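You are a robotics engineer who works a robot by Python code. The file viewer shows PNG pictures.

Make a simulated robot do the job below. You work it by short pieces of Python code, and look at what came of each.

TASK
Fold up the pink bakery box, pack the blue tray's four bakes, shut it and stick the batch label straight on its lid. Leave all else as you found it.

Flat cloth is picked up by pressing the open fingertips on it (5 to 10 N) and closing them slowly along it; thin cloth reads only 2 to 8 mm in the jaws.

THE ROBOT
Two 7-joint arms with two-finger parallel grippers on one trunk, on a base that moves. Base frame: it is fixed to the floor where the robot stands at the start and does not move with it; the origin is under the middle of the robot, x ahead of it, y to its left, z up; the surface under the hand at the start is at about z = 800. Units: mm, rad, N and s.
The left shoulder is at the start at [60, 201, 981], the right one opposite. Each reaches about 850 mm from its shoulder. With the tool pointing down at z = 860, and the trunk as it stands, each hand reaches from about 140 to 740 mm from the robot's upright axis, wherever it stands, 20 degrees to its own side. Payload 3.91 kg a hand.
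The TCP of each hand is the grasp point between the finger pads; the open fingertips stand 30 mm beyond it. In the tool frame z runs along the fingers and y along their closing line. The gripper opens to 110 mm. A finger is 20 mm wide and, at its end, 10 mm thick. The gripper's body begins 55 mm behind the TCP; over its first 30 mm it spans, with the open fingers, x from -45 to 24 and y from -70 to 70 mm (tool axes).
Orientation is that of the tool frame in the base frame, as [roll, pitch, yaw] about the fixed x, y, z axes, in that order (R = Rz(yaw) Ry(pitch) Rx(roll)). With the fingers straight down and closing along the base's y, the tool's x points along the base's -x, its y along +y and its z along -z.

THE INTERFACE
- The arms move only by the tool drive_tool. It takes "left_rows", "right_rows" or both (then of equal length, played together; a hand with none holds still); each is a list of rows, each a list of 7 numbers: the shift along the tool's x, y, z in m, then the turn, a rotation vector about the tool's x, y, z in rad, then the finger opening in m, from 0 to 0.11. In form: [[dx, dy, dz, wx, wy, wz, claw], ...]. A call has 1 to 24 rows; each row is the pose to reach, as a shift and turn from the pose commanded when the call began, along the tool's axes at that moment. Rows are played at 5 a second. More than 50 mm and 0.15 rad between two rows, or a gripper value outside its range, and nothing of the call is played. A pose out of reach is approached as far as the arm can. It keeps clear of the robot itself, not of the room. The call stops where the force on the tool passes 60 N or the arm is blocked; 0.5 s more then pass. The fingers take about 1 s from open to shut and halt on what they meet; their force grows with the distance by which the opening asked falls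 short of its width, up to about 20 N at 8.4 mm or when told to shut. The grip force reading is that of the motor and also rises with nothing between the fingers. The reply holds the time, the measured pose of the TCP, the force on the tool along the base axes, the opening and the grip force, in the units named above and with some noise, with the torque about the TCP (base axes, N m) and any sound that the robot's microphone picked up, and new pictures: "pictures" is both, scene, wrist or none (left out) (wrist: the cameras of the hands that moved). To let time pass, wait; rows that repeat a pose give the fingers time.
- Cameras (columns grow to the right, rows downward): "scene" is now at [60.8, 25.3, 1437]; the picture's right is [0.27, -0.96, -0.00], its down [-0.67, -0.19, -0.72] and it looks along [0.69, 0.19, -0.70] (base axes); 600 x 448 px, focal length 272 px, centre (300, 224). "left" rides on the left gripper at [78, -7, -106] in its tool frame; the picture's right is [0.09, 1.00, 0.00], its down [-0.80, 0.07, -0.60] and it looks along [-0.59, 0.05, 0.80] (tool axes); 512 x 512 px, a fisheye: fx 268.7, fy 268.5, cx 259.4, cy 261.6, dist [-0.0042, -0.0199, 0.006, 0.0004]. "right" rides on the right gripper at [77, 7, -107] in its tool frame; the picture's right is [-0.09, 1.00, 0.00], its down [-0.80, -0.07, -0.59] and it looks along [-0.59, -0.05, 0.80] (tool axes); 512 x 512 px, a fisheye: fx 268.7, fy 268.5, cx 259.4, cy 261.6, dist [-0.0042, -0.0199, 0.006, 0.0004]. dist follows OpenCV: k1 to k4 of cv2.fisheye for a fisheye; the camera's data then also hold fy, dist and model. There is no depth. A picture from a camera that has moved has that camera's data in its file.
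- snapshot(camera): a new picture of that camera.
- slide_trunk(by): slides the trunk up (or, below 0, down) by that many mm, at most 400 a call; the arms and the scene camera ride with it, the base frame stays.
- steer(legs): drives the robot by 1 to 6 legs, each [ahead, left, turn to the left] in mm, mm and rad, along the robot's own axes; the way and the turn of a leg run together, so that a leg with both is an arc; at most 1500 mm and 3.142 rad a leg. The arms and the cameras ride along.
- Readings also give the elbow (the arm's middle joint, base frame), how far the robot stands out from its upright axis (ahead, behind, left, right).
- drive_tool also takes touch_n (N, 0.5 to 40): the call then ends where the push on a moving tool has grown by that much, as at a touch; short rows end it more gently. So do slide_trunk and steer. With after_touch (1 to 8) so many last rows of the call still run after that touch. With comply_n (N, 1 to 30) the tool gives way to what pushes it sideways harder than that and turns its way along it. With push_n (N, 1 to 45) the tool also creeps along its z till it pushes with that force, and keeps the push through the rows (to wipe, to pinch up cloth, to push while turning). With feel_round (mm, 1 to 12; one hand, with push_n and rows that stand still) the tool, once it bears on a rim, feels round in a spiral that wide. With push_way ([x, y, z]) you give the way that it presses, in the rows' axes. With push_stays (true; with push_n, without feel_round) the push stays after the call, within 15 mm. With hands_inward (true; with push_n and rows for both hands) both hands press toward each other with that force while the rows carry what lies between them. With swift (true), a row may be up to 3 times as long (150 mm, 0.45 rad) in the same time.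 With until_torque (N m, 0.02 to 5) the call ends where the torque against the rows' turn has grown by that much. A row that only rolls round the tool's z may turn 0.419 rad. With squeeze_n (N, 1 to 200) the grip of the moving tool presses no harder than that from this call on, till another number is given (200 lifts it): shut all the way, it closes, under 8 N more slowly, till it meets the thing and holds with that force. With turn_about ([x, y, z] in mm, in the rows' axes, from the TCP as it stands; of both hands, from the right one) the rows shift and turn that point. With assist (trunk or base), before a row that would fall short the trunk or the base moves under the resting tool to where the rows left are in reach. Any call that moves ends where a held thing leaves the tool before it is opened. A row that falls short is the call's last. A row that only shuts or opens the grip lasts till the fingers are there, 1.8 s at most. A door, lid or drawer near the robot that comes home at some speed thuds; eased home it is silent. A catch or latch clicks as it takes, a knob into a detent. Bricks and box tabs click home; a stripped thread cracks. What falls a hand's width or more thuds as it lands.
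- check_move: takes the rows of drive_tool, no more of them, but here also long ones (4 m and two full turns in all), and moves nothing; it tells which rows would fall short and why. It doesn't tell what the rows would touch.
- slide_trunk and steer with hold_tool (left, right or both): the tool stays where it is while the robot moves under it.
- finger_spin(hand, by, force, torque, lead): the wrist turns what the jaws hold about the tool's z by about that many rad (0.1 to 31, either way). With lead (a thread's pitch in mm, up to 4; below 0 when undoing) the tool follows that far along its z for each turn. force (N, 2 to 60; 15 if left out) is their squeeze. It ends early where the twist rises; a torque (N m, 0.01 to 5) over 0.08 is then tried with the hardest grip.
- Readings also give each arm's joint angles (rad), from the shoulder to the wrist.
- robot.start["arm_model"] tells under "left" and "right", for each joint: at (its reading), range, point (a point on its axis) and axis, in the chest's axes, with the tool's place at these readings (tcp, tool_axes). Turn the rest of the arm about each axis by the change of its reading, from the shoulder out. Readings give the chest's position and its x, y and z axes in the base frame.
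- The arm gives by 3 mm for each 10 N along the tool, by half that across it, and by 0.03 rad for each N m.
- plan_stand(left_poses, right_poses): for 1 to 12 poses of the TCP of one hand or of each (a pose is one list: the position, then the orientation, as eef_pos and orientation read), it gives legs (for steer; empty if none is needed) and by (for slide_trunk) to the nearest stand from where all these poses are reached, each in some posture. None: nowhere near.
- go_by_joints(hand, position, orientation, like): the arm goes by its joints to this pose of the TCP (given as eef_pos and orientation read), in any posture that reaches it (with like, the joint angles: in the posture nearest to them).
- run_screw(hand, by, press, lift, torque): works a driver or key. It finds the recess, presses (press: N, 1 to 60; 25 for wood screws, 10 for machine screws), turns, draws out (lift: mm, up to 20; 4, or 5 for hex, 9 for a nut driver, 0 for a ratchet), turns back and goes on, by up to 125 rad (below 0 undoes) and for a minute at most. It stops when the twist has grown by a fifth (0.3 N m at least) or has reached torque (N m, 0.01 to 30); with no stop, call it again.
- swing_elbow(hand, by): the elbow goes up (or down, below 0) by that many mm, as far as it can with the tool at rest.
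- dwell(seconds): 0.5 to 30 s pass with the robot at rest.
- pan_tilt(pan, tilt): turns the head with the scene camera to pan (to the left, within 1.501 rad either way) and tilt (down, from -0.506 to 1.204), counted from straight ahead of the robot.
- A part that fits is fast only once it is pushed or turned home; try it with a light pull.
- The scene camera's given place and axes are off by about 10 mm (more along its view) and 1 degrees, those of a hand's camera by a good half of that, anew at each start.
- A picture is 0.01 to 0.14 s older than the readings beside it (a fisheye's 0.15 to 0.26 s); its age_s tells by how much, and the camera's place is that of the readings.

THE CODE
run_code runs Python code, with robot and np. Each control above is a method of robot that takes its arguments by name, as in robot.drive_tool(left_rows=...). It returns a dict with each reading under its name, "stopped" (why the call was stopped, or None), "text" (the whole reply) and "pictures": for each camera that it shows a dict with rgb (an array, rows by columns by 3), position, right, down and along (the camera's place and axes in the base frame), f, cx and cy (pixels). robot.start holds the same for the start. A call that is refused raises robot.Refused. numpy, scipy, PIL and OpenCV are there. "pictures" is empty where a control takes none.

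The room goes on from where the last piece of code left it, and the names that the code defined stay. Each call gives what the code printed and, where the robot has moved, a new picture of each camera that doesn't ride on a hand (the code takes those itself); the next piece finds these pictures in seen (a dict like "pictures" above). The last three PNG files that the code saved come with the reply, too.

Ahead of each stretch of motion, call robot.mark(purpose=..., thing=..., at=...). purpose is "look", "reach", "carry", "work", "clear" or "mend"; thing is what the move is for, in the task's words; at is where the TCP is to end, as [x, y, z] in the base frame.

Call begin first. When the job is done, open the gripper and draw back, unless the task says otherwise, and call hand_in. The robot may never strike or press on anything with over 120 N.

Request:
begin()

```text
The code runs in /workdir/runs/start0.
time: 0.0
left_eef_pos: [304.4, 499.7, 1005.4]
left_orientation: [3.141, -0.003, 3.141]
left_ft_force: [0.1, 0.0, 0.2]
left_torque: [-0.01, -0.04, 0.0]
left_opening: 110.0
left_grasp_force: 0.1
left_joint angles: [0.723, 0.012, 0.033, 1.621, -0.279, 1.292, -0.642]
left_elbow: [60.1, 322.6, 1298.2]
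right_eef_pos: [376.1, -422.0, 1093.8]
right_orientation: [-3.141, -0.002, 3.141]
right_ft_force: [0.1, -0.5, -0.2]
right_torque: [0.03, 0.02, 0.03]
right_opening: 109.8
right_grasp_force: 0.0
right_joint angles: [0.284, 0.059, -0.023, 1.391, -0.332, 1.581, -0.33]
right_elbow: [79.1, -322.6, 1296.7]
trunk travel left (down, up): [-425.0, 165.0]
robot x, y, heading: [0.5, -2.4, 0.0]
stands out: [423.0, 287.0, 569.0, 493.0]
chest position: [0.3, -0.0, 979.1]
chest axes: [[1.0, 0.0, -0.001], [0.0, 1.0, -0.0001], [0.001, 0.0001, 1.0]]
head pan, tilt: [0.274, 0.771]
at 0 s; pictures: scene
```

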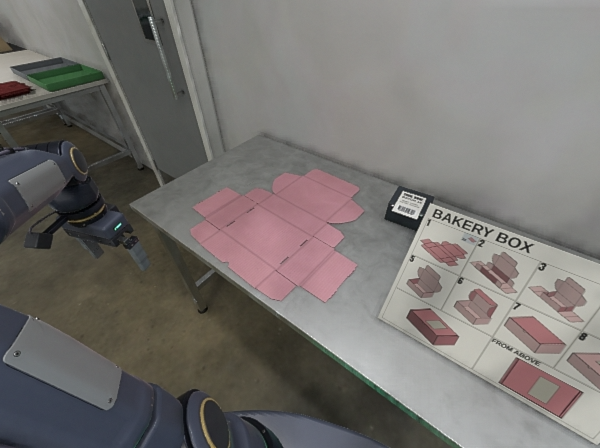

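```python
import numpy as np, cv2, json
from PIL import Image
print({k:v for k,v in robot.start.items() if k not in('pictures','text')})
def save(p,name,scale=2,crop=None):
    im=p['rgb'] if isinstance(p,dict) else p
    if crop is not None:
        im=im[crop[1]:crop[3],crop[0]:crop[2]]
    im=cv2.resize(im,None,fx=scale,fy=scale,interpolation=cv2.INTER_CUBIC)
    Image.fromarray(im).save(name)
s=robot.snapshot(camera='scene')
print(s.keys()); print({k:v for k,v in s['pictures']['scene'].items() if k!='rgb'})
save(s['pictures']['scene'],'s0.png',2)
l=robot.snapshot(camera='left'); r=robot.snapshot(camera='right')
print({k:v for k,v in l['pictures']['left'].items() if k!='rgb'})
save(l['pictures']['left'],'l0.png',1.5);save(r['pictures']['right'],'r0.png',1.5)
```

```text
{'stopped': None, 'time': 0.0, 'left_eef_pos': [304.4, 499.7, 1005.4], 'left_orientation': [3.141, -0.003, 3.141], 'left_ft_force': [0.1, 0.0, 0.2], 'left_torque': [-0.01, -0.04, 0.0], 'left_opening': 110.0, 'left_grasp_force': 0.1, 'left_joint angles': [0.723, 0.012, 0.033, 1.621, -0.279, 1.292, -0.642], 'left_elbow': [60.1, 322.6, 1298.2], 'right_eef_pos': [376.1, -422.0, 1093.8], 'right_orientation': [-3.141, -0.002, 3.141], 'right_ft_force': [0.1, -0.5, -0.2], 'right_torque': [0.03, 0.02, 0.03], 'right_opening': 109.8, 'right_grasp_force': 0.0, 'right_joint angles': [0.284, 0.059, -0.023, 1.391, -0.332, 1.581, -0.33], 'right_elbow': [79.1, -322.6, 1296.7], 'trunk travel left (down, up)': [-425.0, 165.0], 'robot x, y, heading': [0.5, -2.4, 0.0], 'stands out': [423.0, 287.0, 569.0, 493.0], 'chest position': [0.3, -0.0, 979.1], 'chest axes': [[1.0, 0.0, -0.001], [0.0, 1.0, -0.0001], [0.001, 0.0001, 1.0]], 'head pan, tilt': [0.274, 0.771], 'arm_model': {'left': {'at': [0.72222, 0.01257, 0.03264, 1.62054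, -0.27925, 1.29102, -0.64158], 'range': [[-2.25147, 2.25147], [-1.46608, 2.05949], [-2.56563, 2.56563], [0.03491, 2.6529], [-2.86234, 2.86234], [-2.00713, 2.00713], [-3.00197, 3.00197]], 'point': [[59.1, 146.1, -150.9], [59.0, 201.3, 0.3], [59.8, 236.8, 95.3], [61.8, 319.8, 316.9], [138.8, 377.2, 289.4], [302.2, 499.2, 231.0], [302.3, 499.2, 161.0]], 'axis': [[-0.001, 0.3428, 0.9394], [-0.6608, 0.7049, -0.2579], [-0.0084, -0.3505, -0.9365], [-0.6359, 0.7247, -0.2655], [-0.7704, -0.5751, 0.2753], [-0.5984, 0.8012, -0.0005], [-0.001, -0.0002, 1.0]], 'slides': [False, False, False, False, False, False, False], 'tcp': [302.4, 499.2, 26.0], 'tool_axes': [[-1.0, 0.0, -0.001], [0.0, 1.0, 0.0002], [0.001, 0.0002, -1.0]]}, 'right': {'at': [0.28449, 0.05917, -0.02234, 1.39085, -0.33196, 1.58144, -0.32917], 'range': [[-2.25147, 2.25147], [-1.46608, 2.05949], [-2.56563, 2.56563], [0.03491, 2.6529], [-2.86234, 2.86234], [-2.00713, 2.00713], [-3.00197, 3.00197]], 'point': [[59.1, -146.3, -150.9], [59.0, -201.5, 0.3], [64.6, -237.8, 94.8], [77.8, -322.5, 315.3], [172.3, -354.8, 316.4], [373.1, -423.3, 318.9], [373.2, -423.2, 248.9]], 'axis': [[0.001, 0.343, -0.9393], [0.2804, 0.9016, 0.3295], [0.0557, -0.358, 0.9321], [0.3017, 0.8959, 0.3261], [0.9464, -0.3228, 0.0114], [0.3229, 0.9465, 0.0003], [0.0008, 0.0, -1.0]], 'slides': [False, False, False, False, False, False, False], 'tcp': [373.3, -423.2, 113.9], 'tool_axes': [[-1.0, -0.0004, -0.0008], [-0.0004, 1.0, 0.0], [0.0008, 0.0, -1.0]]}}}
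dict_keys(['stopped', 'text', 'taken', 'pictures'])
{'position': array([  60.8,   25.3, 1437. ]), 'right': array([ 2.710e-01, -9.626e-01, -2.000e-04]), 'down': array([-0.6713, -0.1889, -0.7167]), 'along': array([ 0.6898,  0.1943, -0.6974]), 'f': 272.1, 'cx': 300.0, 'cy': 224.0, 'age_s': 0.023}
{'position': array([ 226.3,  492.6, 1112.6]), 'right': array([-8.740e-02,  9.961e-01, -8.000e-04]), 'down': array([0.8027, 0.0709, 0.5922]), 'along': array([ 0.59  ,  0.0511, -0.8058]), 'f': 268.7, 'cx': 259.4, 'cy': 261.6, 'fy': 268.5, 'dist': array([-0.0042, -0.0199,  0.006 ,  0.0004]), 'model': 'fisheye', 'age_s': 0.162}
at 0 s; pictures: s0.png, l0.png, r0.png
```

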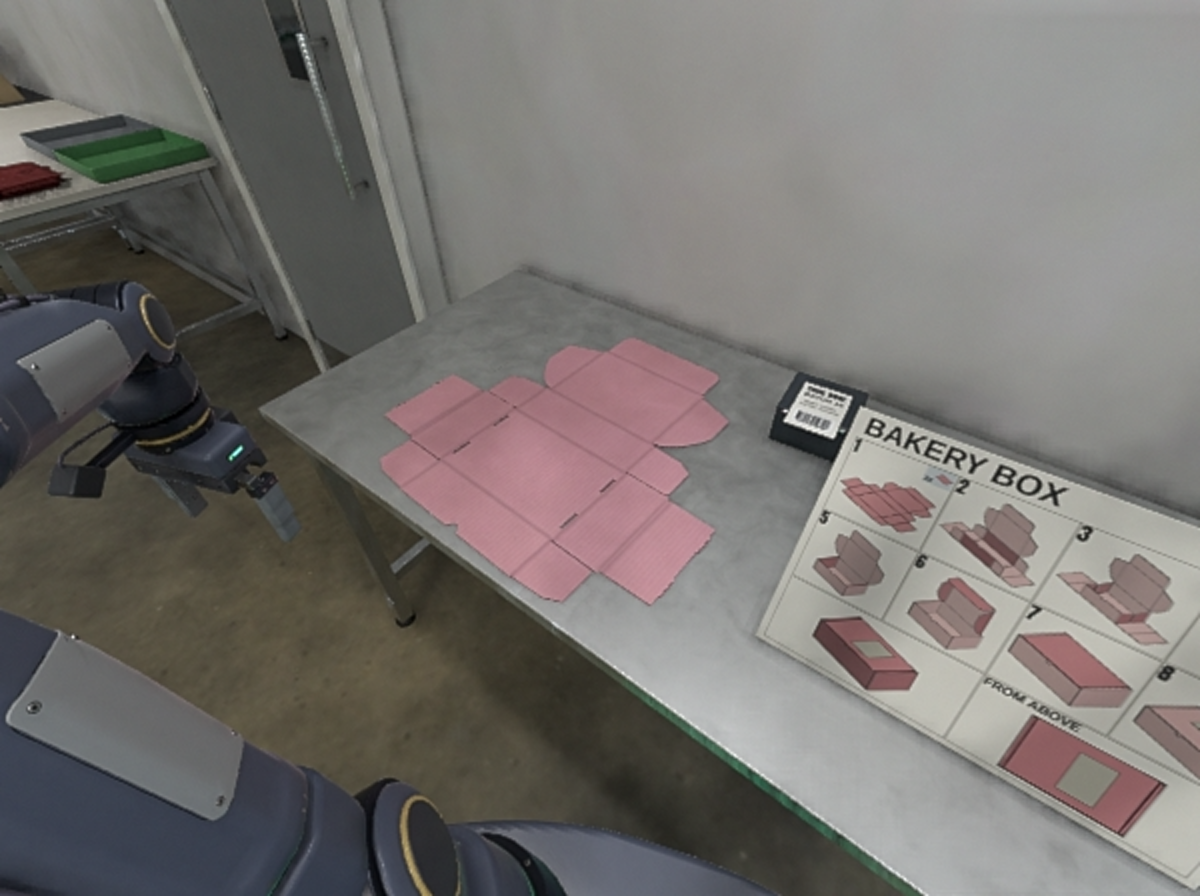

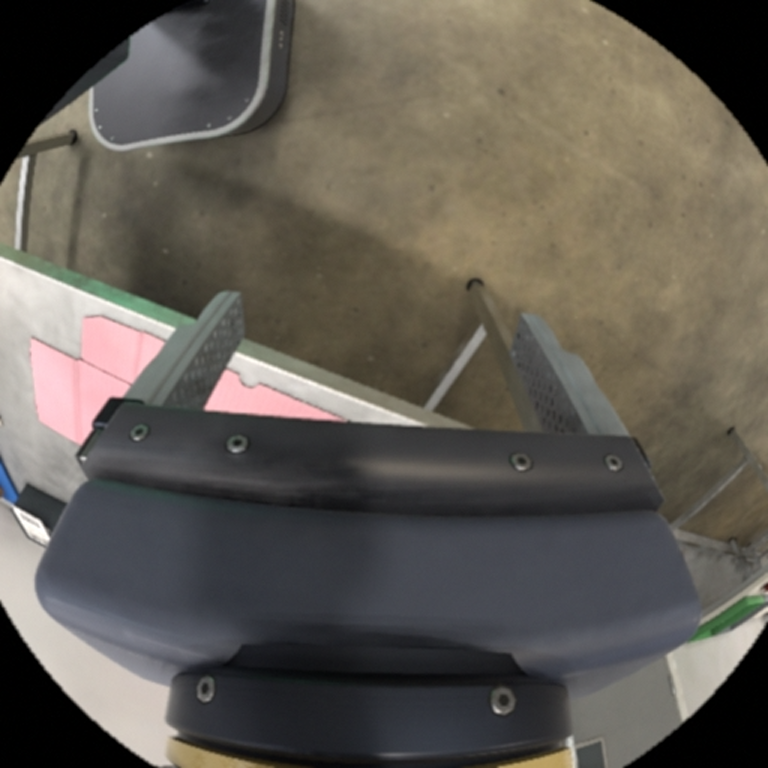

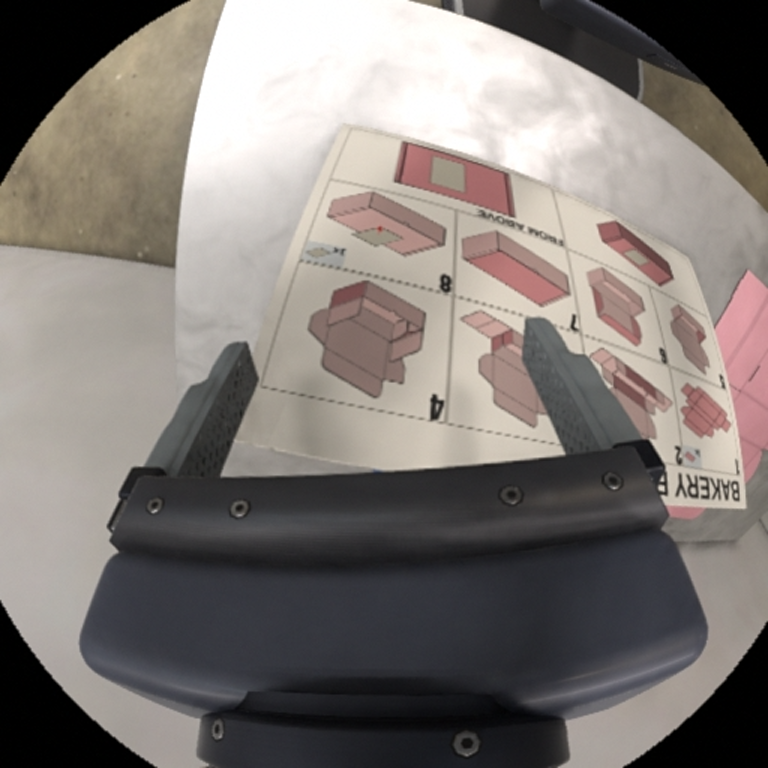

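```python
robot.mark(purpose='look',thing='instruction card and blue tray',at=[376,-422,1094])
a=robot.pan_tilt(pan=-0.45,tilt=0.75)
print(a['text'])
PA=a['pictures']['scene']
save(PA,'s1.png',2.5)
```

```text
time: 1.5
left_eef_pos: [304.5, 499.5, 1005.2]
left_orientation: [3.141, -0.003, 3.141]
left_ft_force: [0.5, 0.3, 0.5]
left_torque: [0.01, 0.01, -0.03]
left_opening: 110.0
left_grasp_force: 0.0
left_joint angles: [0.721, 0.014, 0.033, 1.621, -0.281, 1.292, -0.641]
left_elbow: [62.8, 319.6, 1299.7]
right_eef_pos: [376.4, -422.0, 1093.6]
right_orientation: [-3.141, -0.002, 3.141]
right_ft_force: [0.5, -0.3, -0.4]
right_torque: [-0.01, -0.01, 0.0]
right_opening: 109.8
right_grasp_force: 0.1
right_joint angles: [0.284, 0.061, -0.023, 1.389, -0.332, 1.583, -0.328]
right_elbow: [82.0, -321.4, 1296.3]
trunk travel left (down, up): [-425.0, 165.0]
robot x, y, heading: [0.5, -2.4, 0.0]
stands out: [424.0, 287.0, 569.0, 493.0]
chest position: [0.3, -0.0, 979.1]
chest axes: [[1.0, 0.0, -0.001], [0.0, 1.0, -0.0001], [0.001, 0.0001, 1.0]]
head pan, tilt: [-0.45, 0.75]
at 1 s; pictures: scene, s1.png
```

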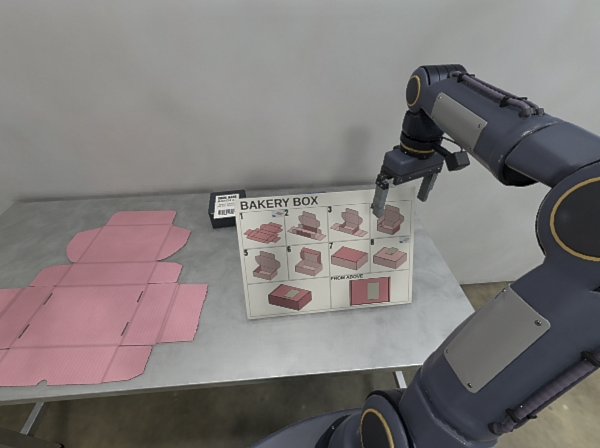

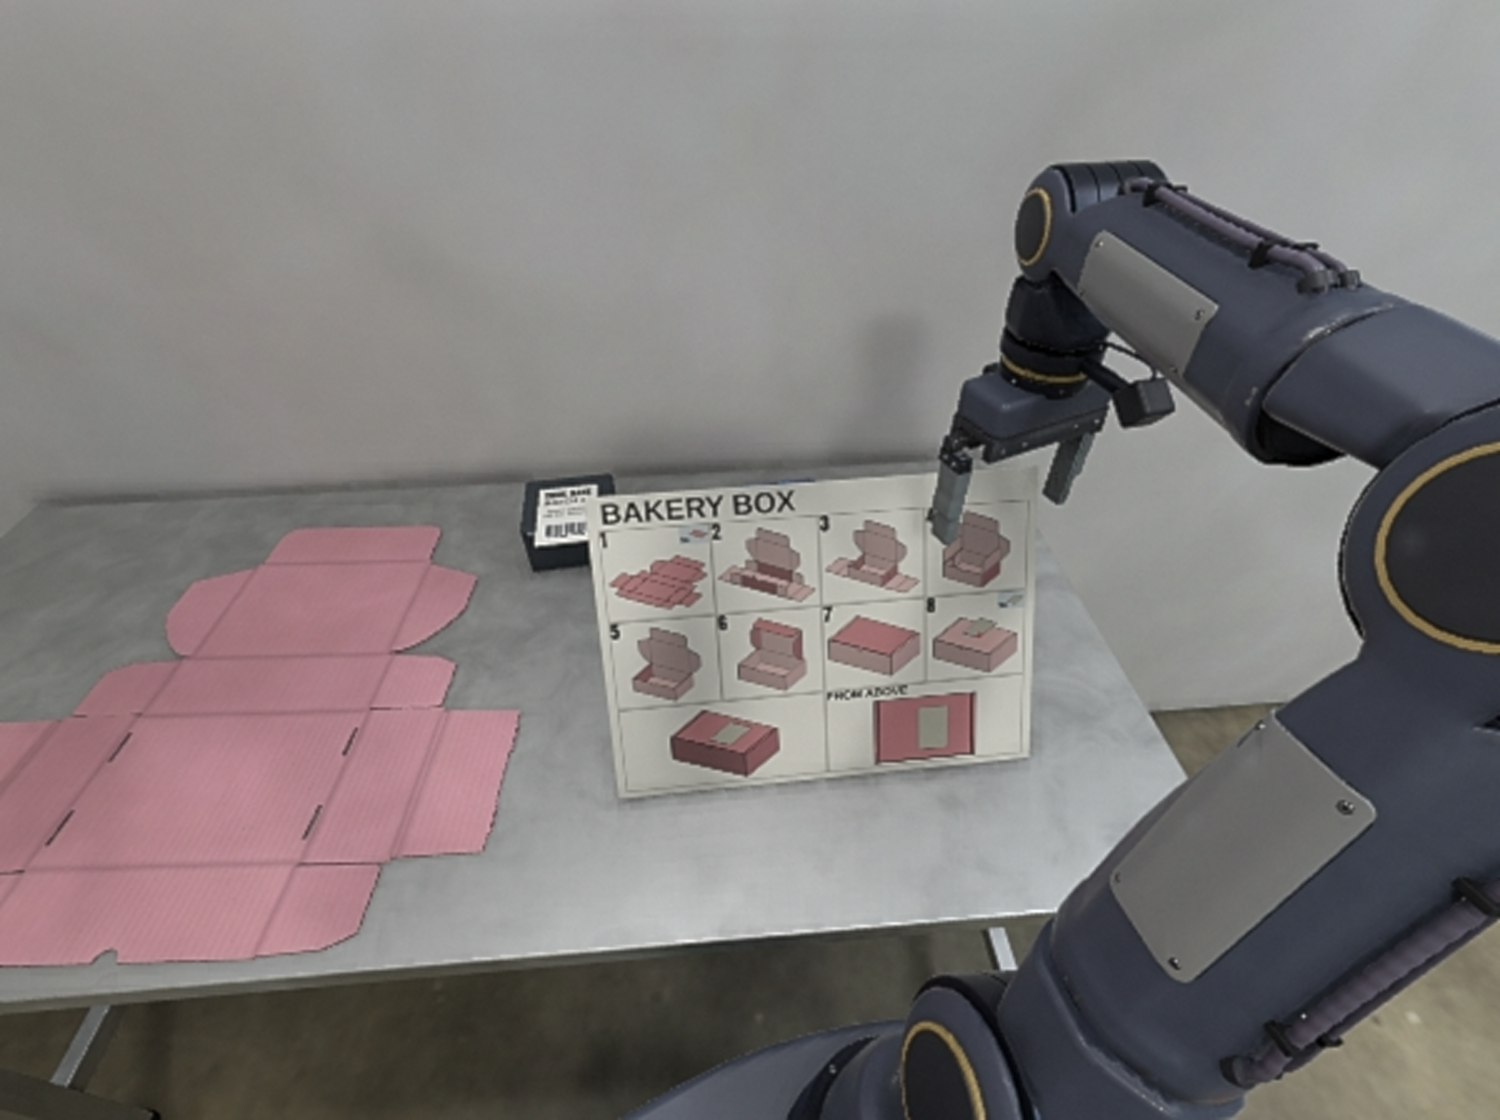

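```python
def stack(cam,n=6):
    ps=[robot.snapshot(camera=cam)['pictures'][cam] for _ in range(n)]
    p=dict(ps[-1]); p['rgb']=np.mean([q['rgb'].astype(float) for q in ps],0).round().astype(np.uint8); return p
PA=stack('scene'); PR=stack('right'); PL=stack('left')
save(PA,'c1.png',7,(230,180,425,325))
im=np.ascontiguousarray(PR['rgb'][::-1,::-1])
save(im,'c2.png',4,(0,160,370,440))
save(PL,'c3.png',6,(0,230,120,400))
```

```text
at 1 s; pictures: c1.png, c2.png, c3.png
```

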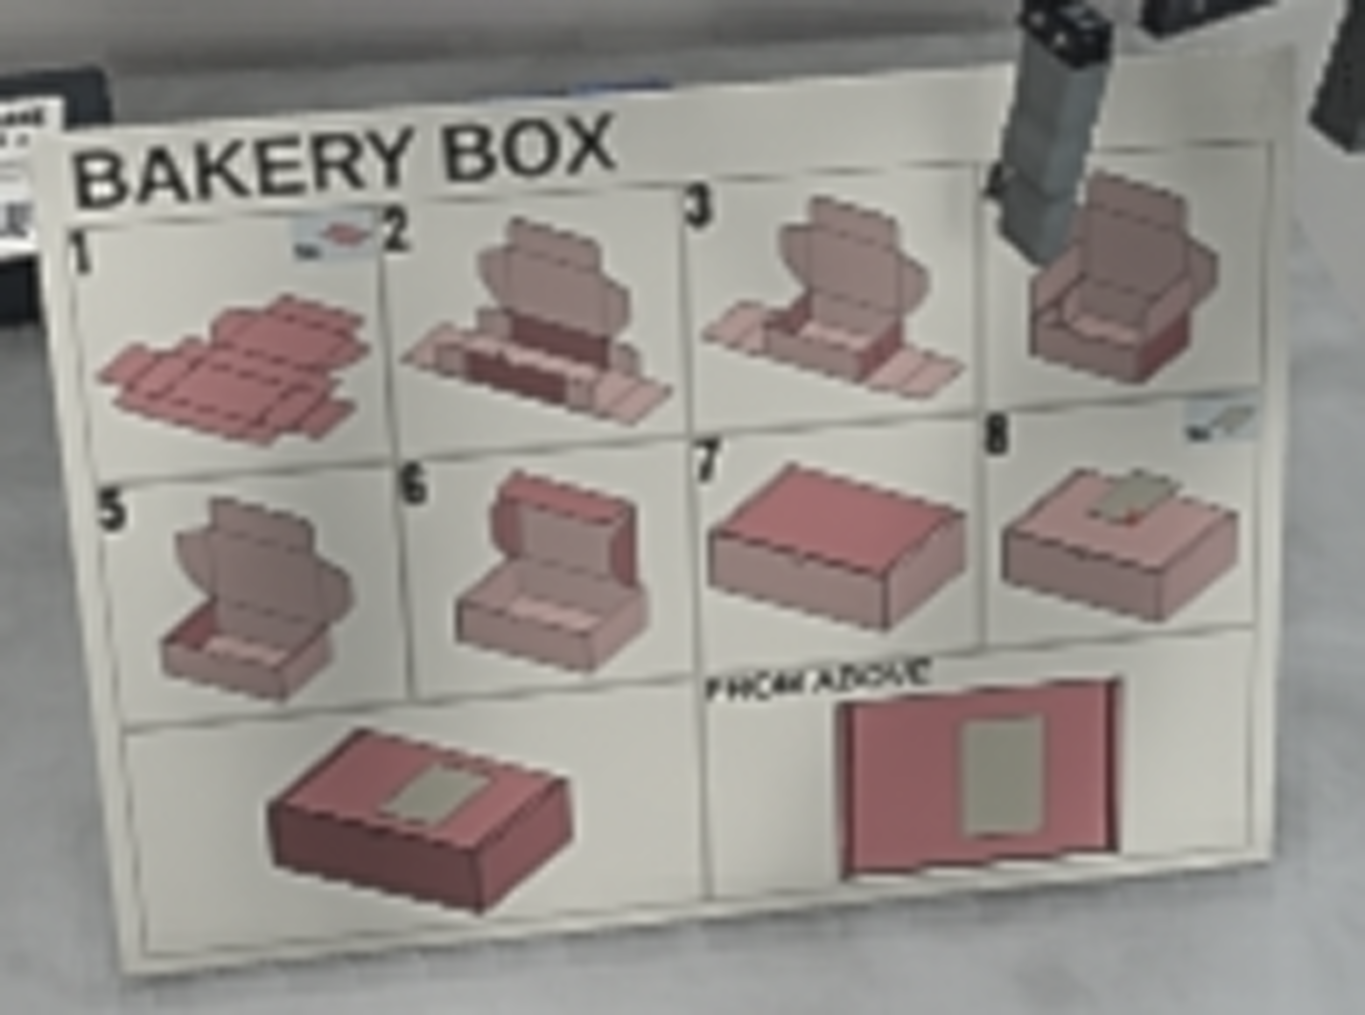

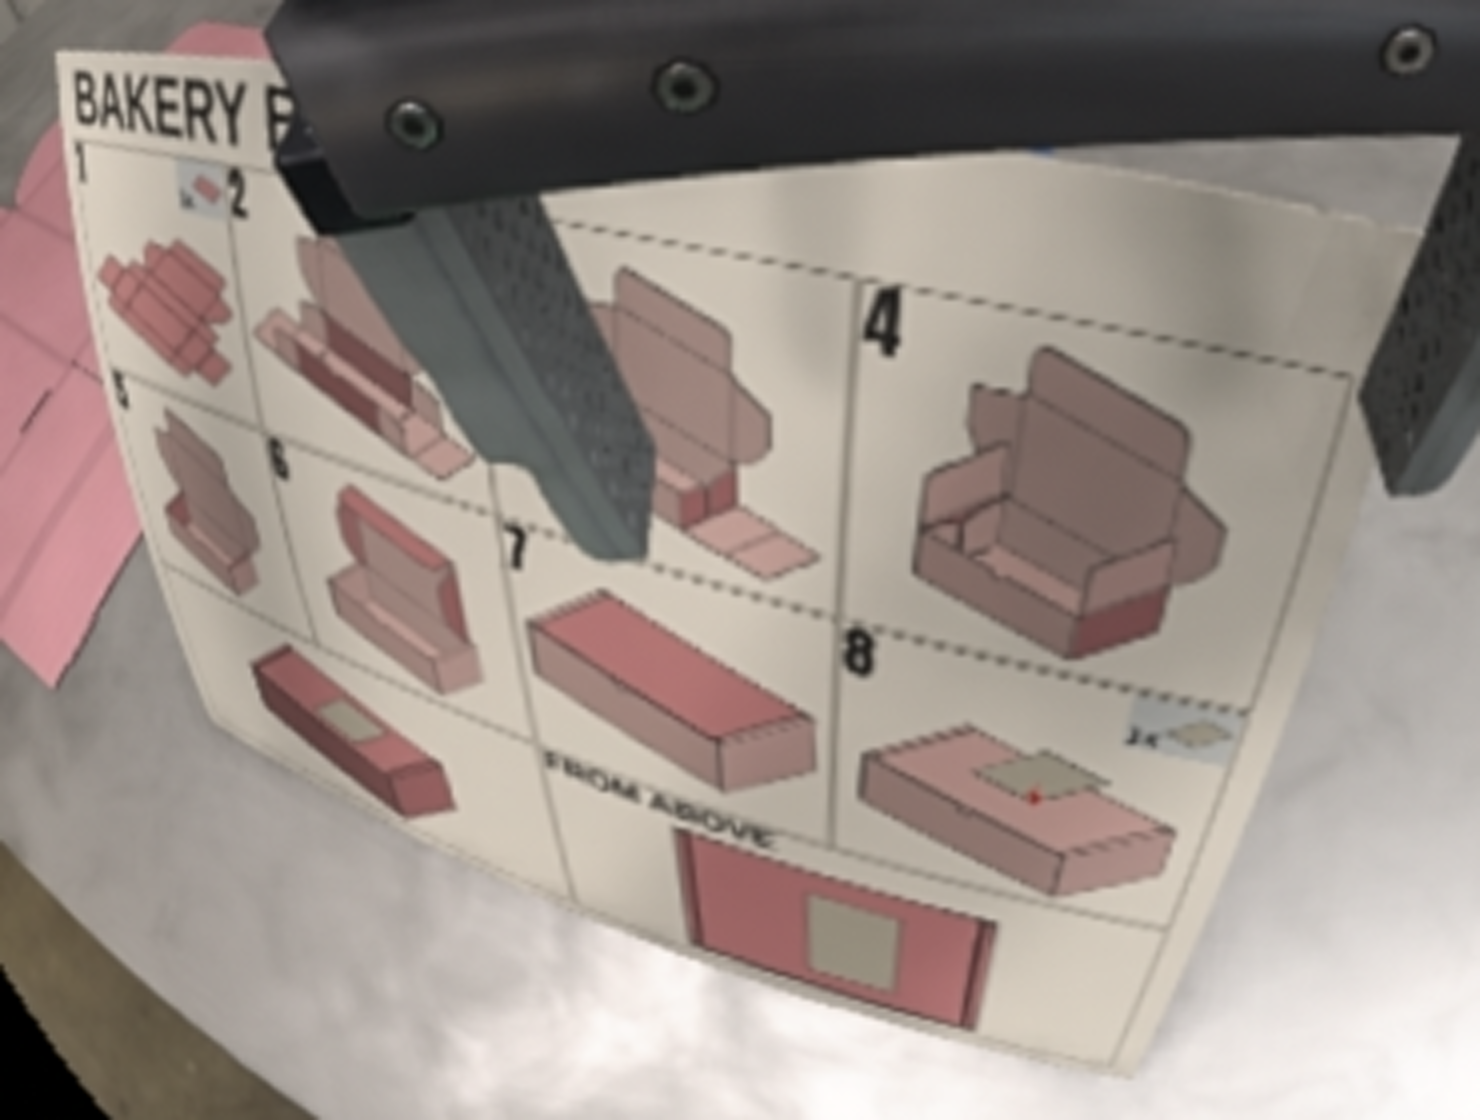

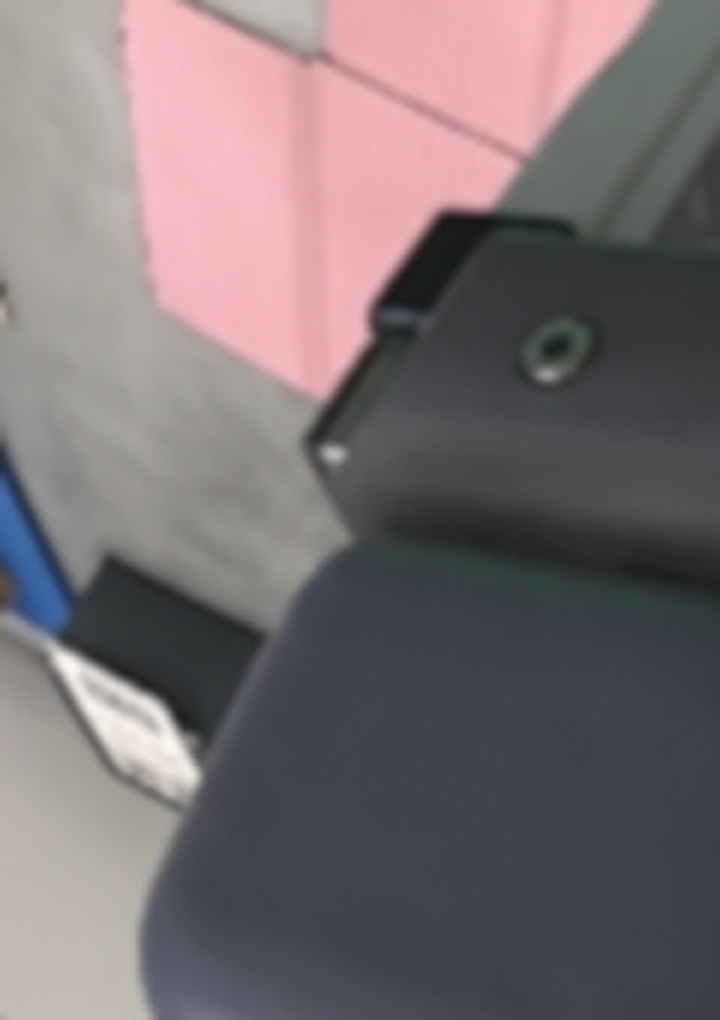

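```python
from scipy.spatial.transform import Rotation as Rot
def proj(p,X):
    X=np.asarray(X,float); d=X-np.asarray(p['position'])
    x=d@np.asarray(p['right']); y=d@np.asarray(p['down']); z=d@np.asarray(p['along'])
    if p.get('model')=='fisheye':
        r=np.hypot(x,y)+1e-9; th=np.arctan2(r,z); k=p['dist']
        td=th*(1+k[0]*th**2+k[1]*th**4+k[2]*th**6+k[3]*th**8)
        return np.stack([p['cx']+p['f']*td*x/r,p['cy']+p['fy']*td*y/r],-1)
    z=np.where(z<1,1e-6,z)
    return np.stack([p['cx']+p['f']*x/z,p['cy']+p['f']*y/z],-1)
def ray(p,u,v):
    if p.get('model')=='fisheye':
        a=(u-p['cx'])/p['f']; b=(v-p['cy'])/p['fy']; td=np.hypot(a,b)+1e-12; k=p['dist']; th=td
        for _ in range(20): th=td/(1+k[0]*th**2+k[1]*th**4+k[2]*th**6+k[3]*th**8)
        c=np.array([np.sin(th)*a/td,np.sin(th)*b/td,np.cos(th)])
    else: c=np.array([(u-p['cx'])/p['f'],(v-p['cy'])/p['f'],1])
    d=c[0]*np.asarray(p['right'])+c[1]*np.asarray(p['down'])+c[2]*np.asarray(p['along']); return d/np.linalg.norm(d)
def hit(p,u,v,z=800):
    d=ray(p,u,v); o=np.asarray(p['position']); return o+d*(z-o[2])/d[2]
def tri(obs):
    A=np.zeros((3,3));b=np.zeros(3)
    for p,u,v in obs:
        d=ray(p,u,v);M=np.eye(3)-np.outer(d,d);A+=M;b+=M@np.asarray(p['position'])
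    return np.linalg.solve(A,b)
def ortho(p,o,ang,ur,vr,z=800,s=2,grid=50,name=None):
    # frame: u to the right, v ahead ; ang = heading of v
    ev=np.array([np.cos(ang),np.sin(ang),0]); eu=np.array([np.sin(ang),-np.cos(ang),0])
    us=np.arange(ur[0],ur[1],1/s); vs=np.arange(vr[1],vr[0],-1/s)
    U,V=np.meshgrid(us,vs); X=np.array([o[0],o[1],z])+U[...,None]*eu+V[...,None]*ev
    m=proj(p,X).astype(np.float32)
    im=cv2.remap(p['rgb'],m[...,0]-0.5,m[...,1]-0.5,cv2.INTER_CUBIC)
    if grid:
        for u in range(int(np.ceil(ur[0]/grid))*grid,ur[1],grid):
            x=int((u-ur[0])*s); cv2.putText(im,str(u),(x+2,12),0,0.4,(255,255,0),1)
            for v in range(int(np.ceil(vr[0]/grid))*grid,vr[1],grid):
                y=int((vr[1]-v)*s); cv2.drawMarker(im,(x,y),(0,255,255),cv2.MARKER_CROSS,7,1)
                cv2.putText(im,str(v),(2,y-2),0,0.4,(255,255,0),1)
    if name: Image.fromarray(im).save(name)
    return im
P0=s['pictures']['scene']
print(hit(PA,0,403),hit(PA,421,365))
e=hit(PA,421,365)-hit(PA,0,403); print(np.arctan2(e[1],e[0])+np.pi/2)
ang=np.arctan2(e[1],e[0])+np.pi/2
ortho(P0,(0,0),ang,(-750,100),(250,950),s=1.6,name='o0.png')
ortho(PA,(0,0),ang,(-750,100),(250,950),s=1.6,name='o1.png')
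ortho(PA,(0,0),ang,(-300,700),(250,1100),s=1.2,name='o2.png')
```

```text
[458.37041446 436.88566011 800.        ] [ 144.25421015 -380.88296692  800.        ]
-0.36673680174085854
at 1 s; pictures: o0.png, o1.png, o2.png
```

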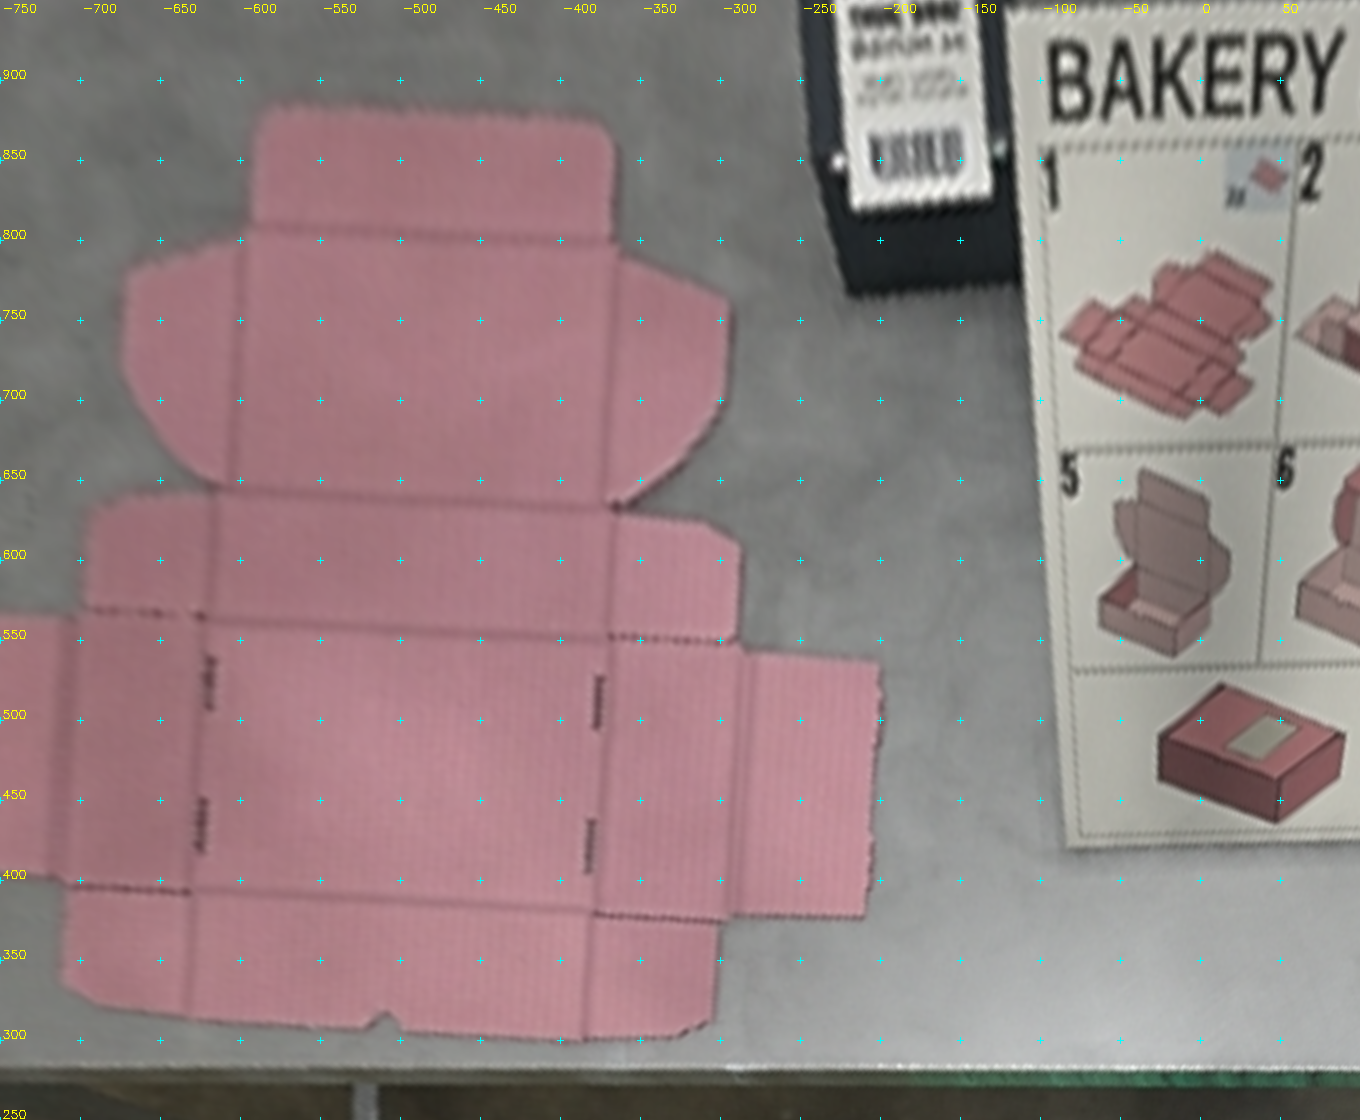

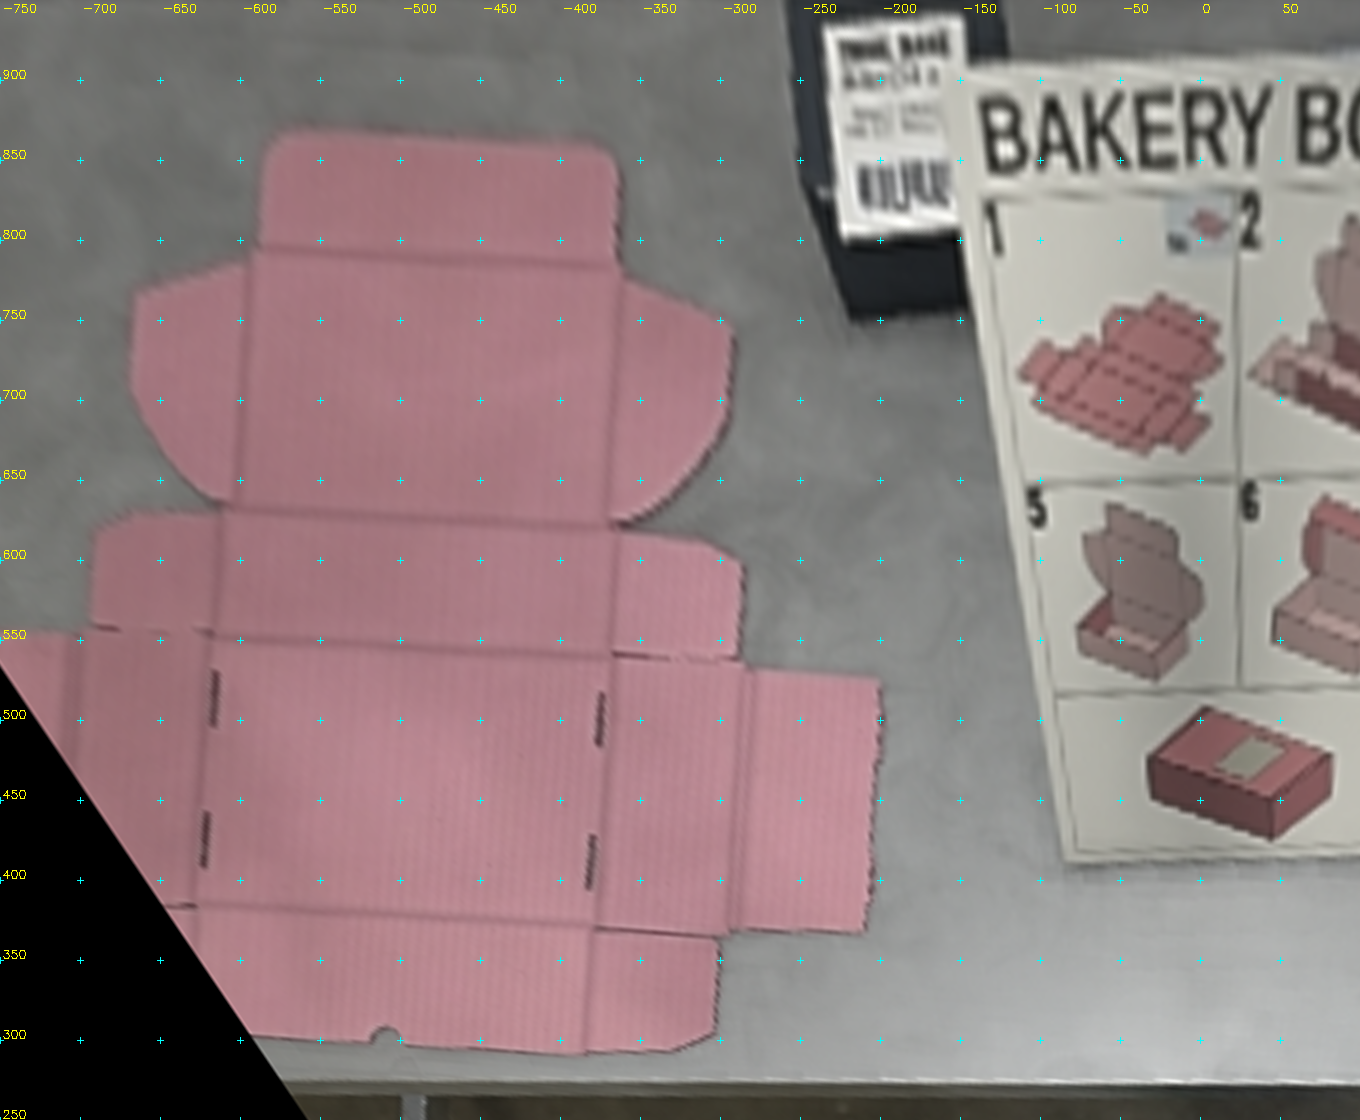

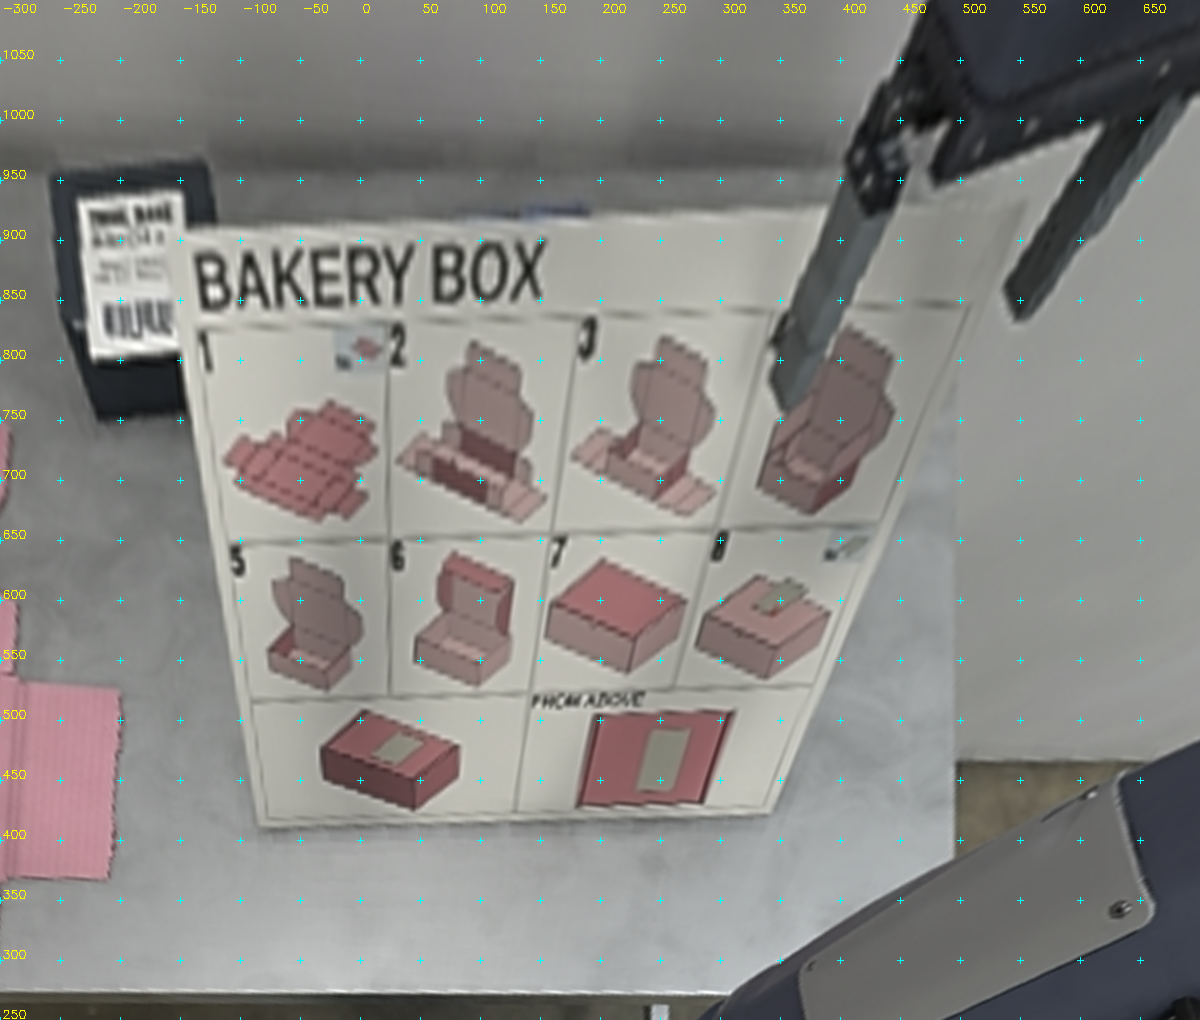

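```python
ANG=-0.3667
def uv(X,ang=None,o=(0,0)):
    ang=ANG if ang is None else ang
    X=np.asarray(X,float); d=X[...,:2]-np.array(o)
    return np.round(np.stack([d@np.array([np.sin(ang),-np.cos(ang)]),d@np.array([np.cos(ang),np.sin(ang)]),X[...,2]],-1),1)
print('left leg foot',uv(hit(P0,203,312,0)), uv(hit(PL,475/1.5,283/1.5,0)), uv(tri([(P0,203,312),(PL,475/1.5,283/1.5)])))
print('right leg foot',uv(hit(PL,73/1.5,137/1.5,0)))
print('table corner',uv(hit(P0,130,205)),uv(hit(P0,262,133)))
for z in (150,250,300): print('base',z,[hit(PL,a/1.5,b/1.5,z).round() for a,b in[(92,100),(110,147),(230,132),(270,80)]])
# card corners
c2=lambda x,y:(511-(x/4+0)+1,511-(y/4+160)+1)
print('card TL',uv(tri([(PA,230+35/7,180+130/7),(PR,*c2(57,52))])))
print('card TR',uv(tri([(PA,230+1297/7,180+45/7),(PR,*c2(1420,232))])))
print('card BL',uv(tri([(PA,230+122/7,180+978/7),(PR,*c2(213,722))])))
print('card BR',uv(tri([(PA,230+1270/7,180+862/7),(PR,*c2(1132,1078))])))
save(PL,'c3.png',5,(0,180,260,320))
save(P0,'c4.png',6,(180,160,375,310))
save(PR,'c5.png',3,(260,0,512,200))
```

```text
left leg foot [-941.7  326.5    0. ] [-950.   296.5    0. ] [-976.6  325.1  -63. ]
right leg foot [452.3 302.4   0. ]
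table corner [-988.8  283.5  800. ] [-992.   990.9  800. ]
base 150 [array([  40., -316.,  150.]), array([ 196., -248.,  150.]), array([209., 116., 150.]), array([ 83., 210., 150.])]
base 250 [array([  60., -232.,  250.]), array([ 199., -171.,  250.]), array([211., 155., 250.]), array([ 98., 239., 250.])]
base 300 [array([  69., -190.,  300.]), array([ 201., -133.,  300.]), array([212., 175., 300.]), array([105., 254., 300.])]
card TL [ -86.2  558.3 1067.4]
card TR [ 312.9  543.6 1090. ]
card BL [-86.  410.  806.4]
card BR [332.7 421.9 805.5]
at 1 s; pictures: c3.png, c4.png, c5.png
```

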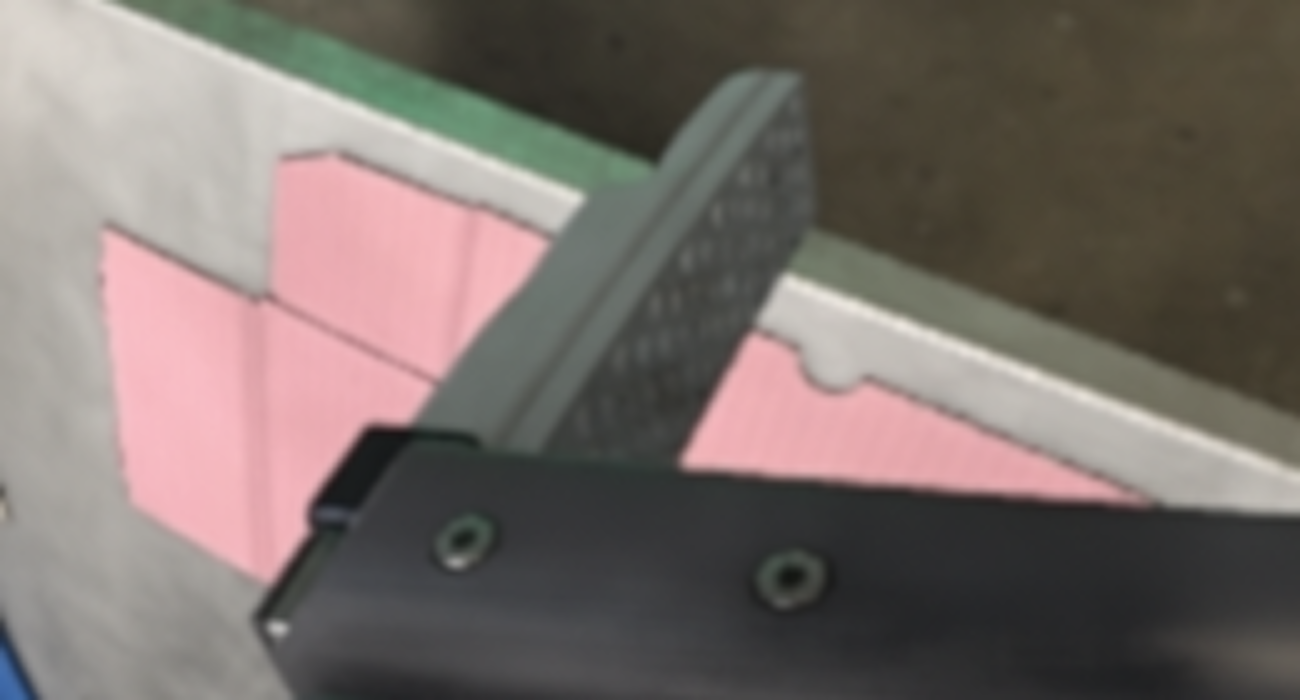

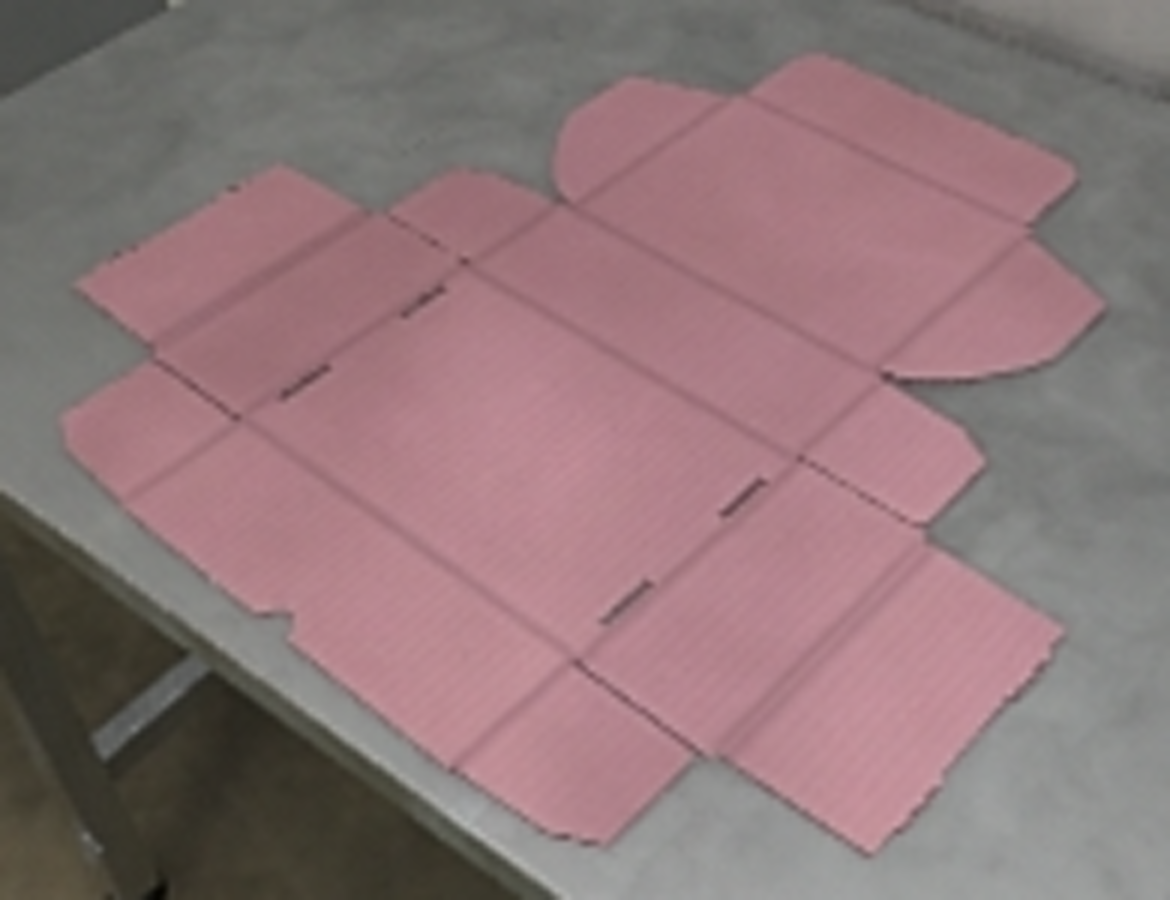

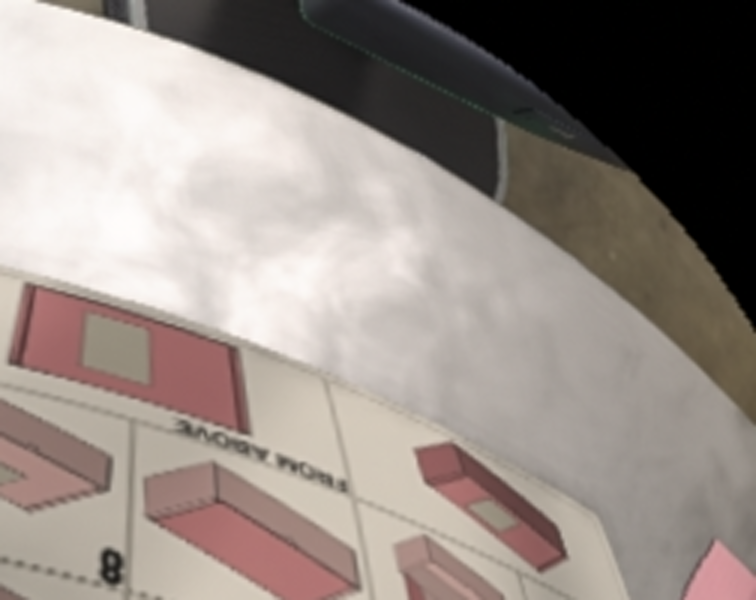

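```python
def leg_to(x,y,h,cur):
    cx,cy,ch=cur; d=np.array([x-cx,y-cy]); c,s_=np.cos(ch),np.sin(ch); b=np.array([c*d[0]+s_*d[1],-s_*d[0]+c*d[1]]); th=h-ch
    if abs(th)<1e-4: return [float(b[0]),float(b[1]),0.]
    M=np.array([[np.sin(th),-(1-np.cos(th))],[1-np.cos(th),np.sin(th)]])/th
    a=np.linalg.solve(M,b); return [float(a[0]),float(a[1]),float(th)]
leg=leg_to(181,494,-0.41,(0.5,-2.4,0)); print(leg)
robot.mark(purpose='reach',thing='pink bakery box',at=[660,830,1005])
a=robot.steer(legs=[leg]); print(a['text'])
a=robot.pan_tilt(pan=0.0,tilt=0.92)
PB=stack('scene'); save(PB,'s2.png',2.5)
```

```text
[76.20238333486166, 526.4292029774256, -0.41]
time: 4.7
left_eef_pos: [656.5, 848.1, 1005.7]
left_orientation: [3.141, -0.002, 2.74]
left_ft_force: [-0.4, -0.7, -0.7]
left_torque: [0.05, -0.03, -0.04]
left_opening: 110.0
left_grasp_force: 0.1
left_joint angles: [0.721, 0.012, 0.033, 1.62, -0.279, 1.292, -0.641]
left_elbow: [367.2, 779.6, 1298.0]
right_eef_pos: [362.2, -26.8, 1093.0]
right_orientation: [-3.142, 0.001, 2.738]
right_ft_force: [0.3, 0.6, 0.0]
right_torque: [0.02, -0.02, -0.01]
right_opening: 109.8
right_grasp_force: 0.1
right_joint angles: [0.284, 0.061, -0.023, 1.389, -0.333, 1.581, -0.328]
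right_elbow: [131.2, 181.8, 1297.3]
trunk travel left (down, up): [-425.0, 165.0]
robot x, y, heading: [180.7, 509.5, -0.406]
stands out: [424.0, 287.0, 569.0, 494.0]
chest position: [182.0, 508.3, 981.2]
chest axes: [[0.92, -0.3918, -0.001], [0.3918, 0.92, 0.0003], [0.0008, -0.0007, 1.0]]
head pan, tilt: [-0.45, 0.75]
at 6 s; pictures: scene, s2.png
```

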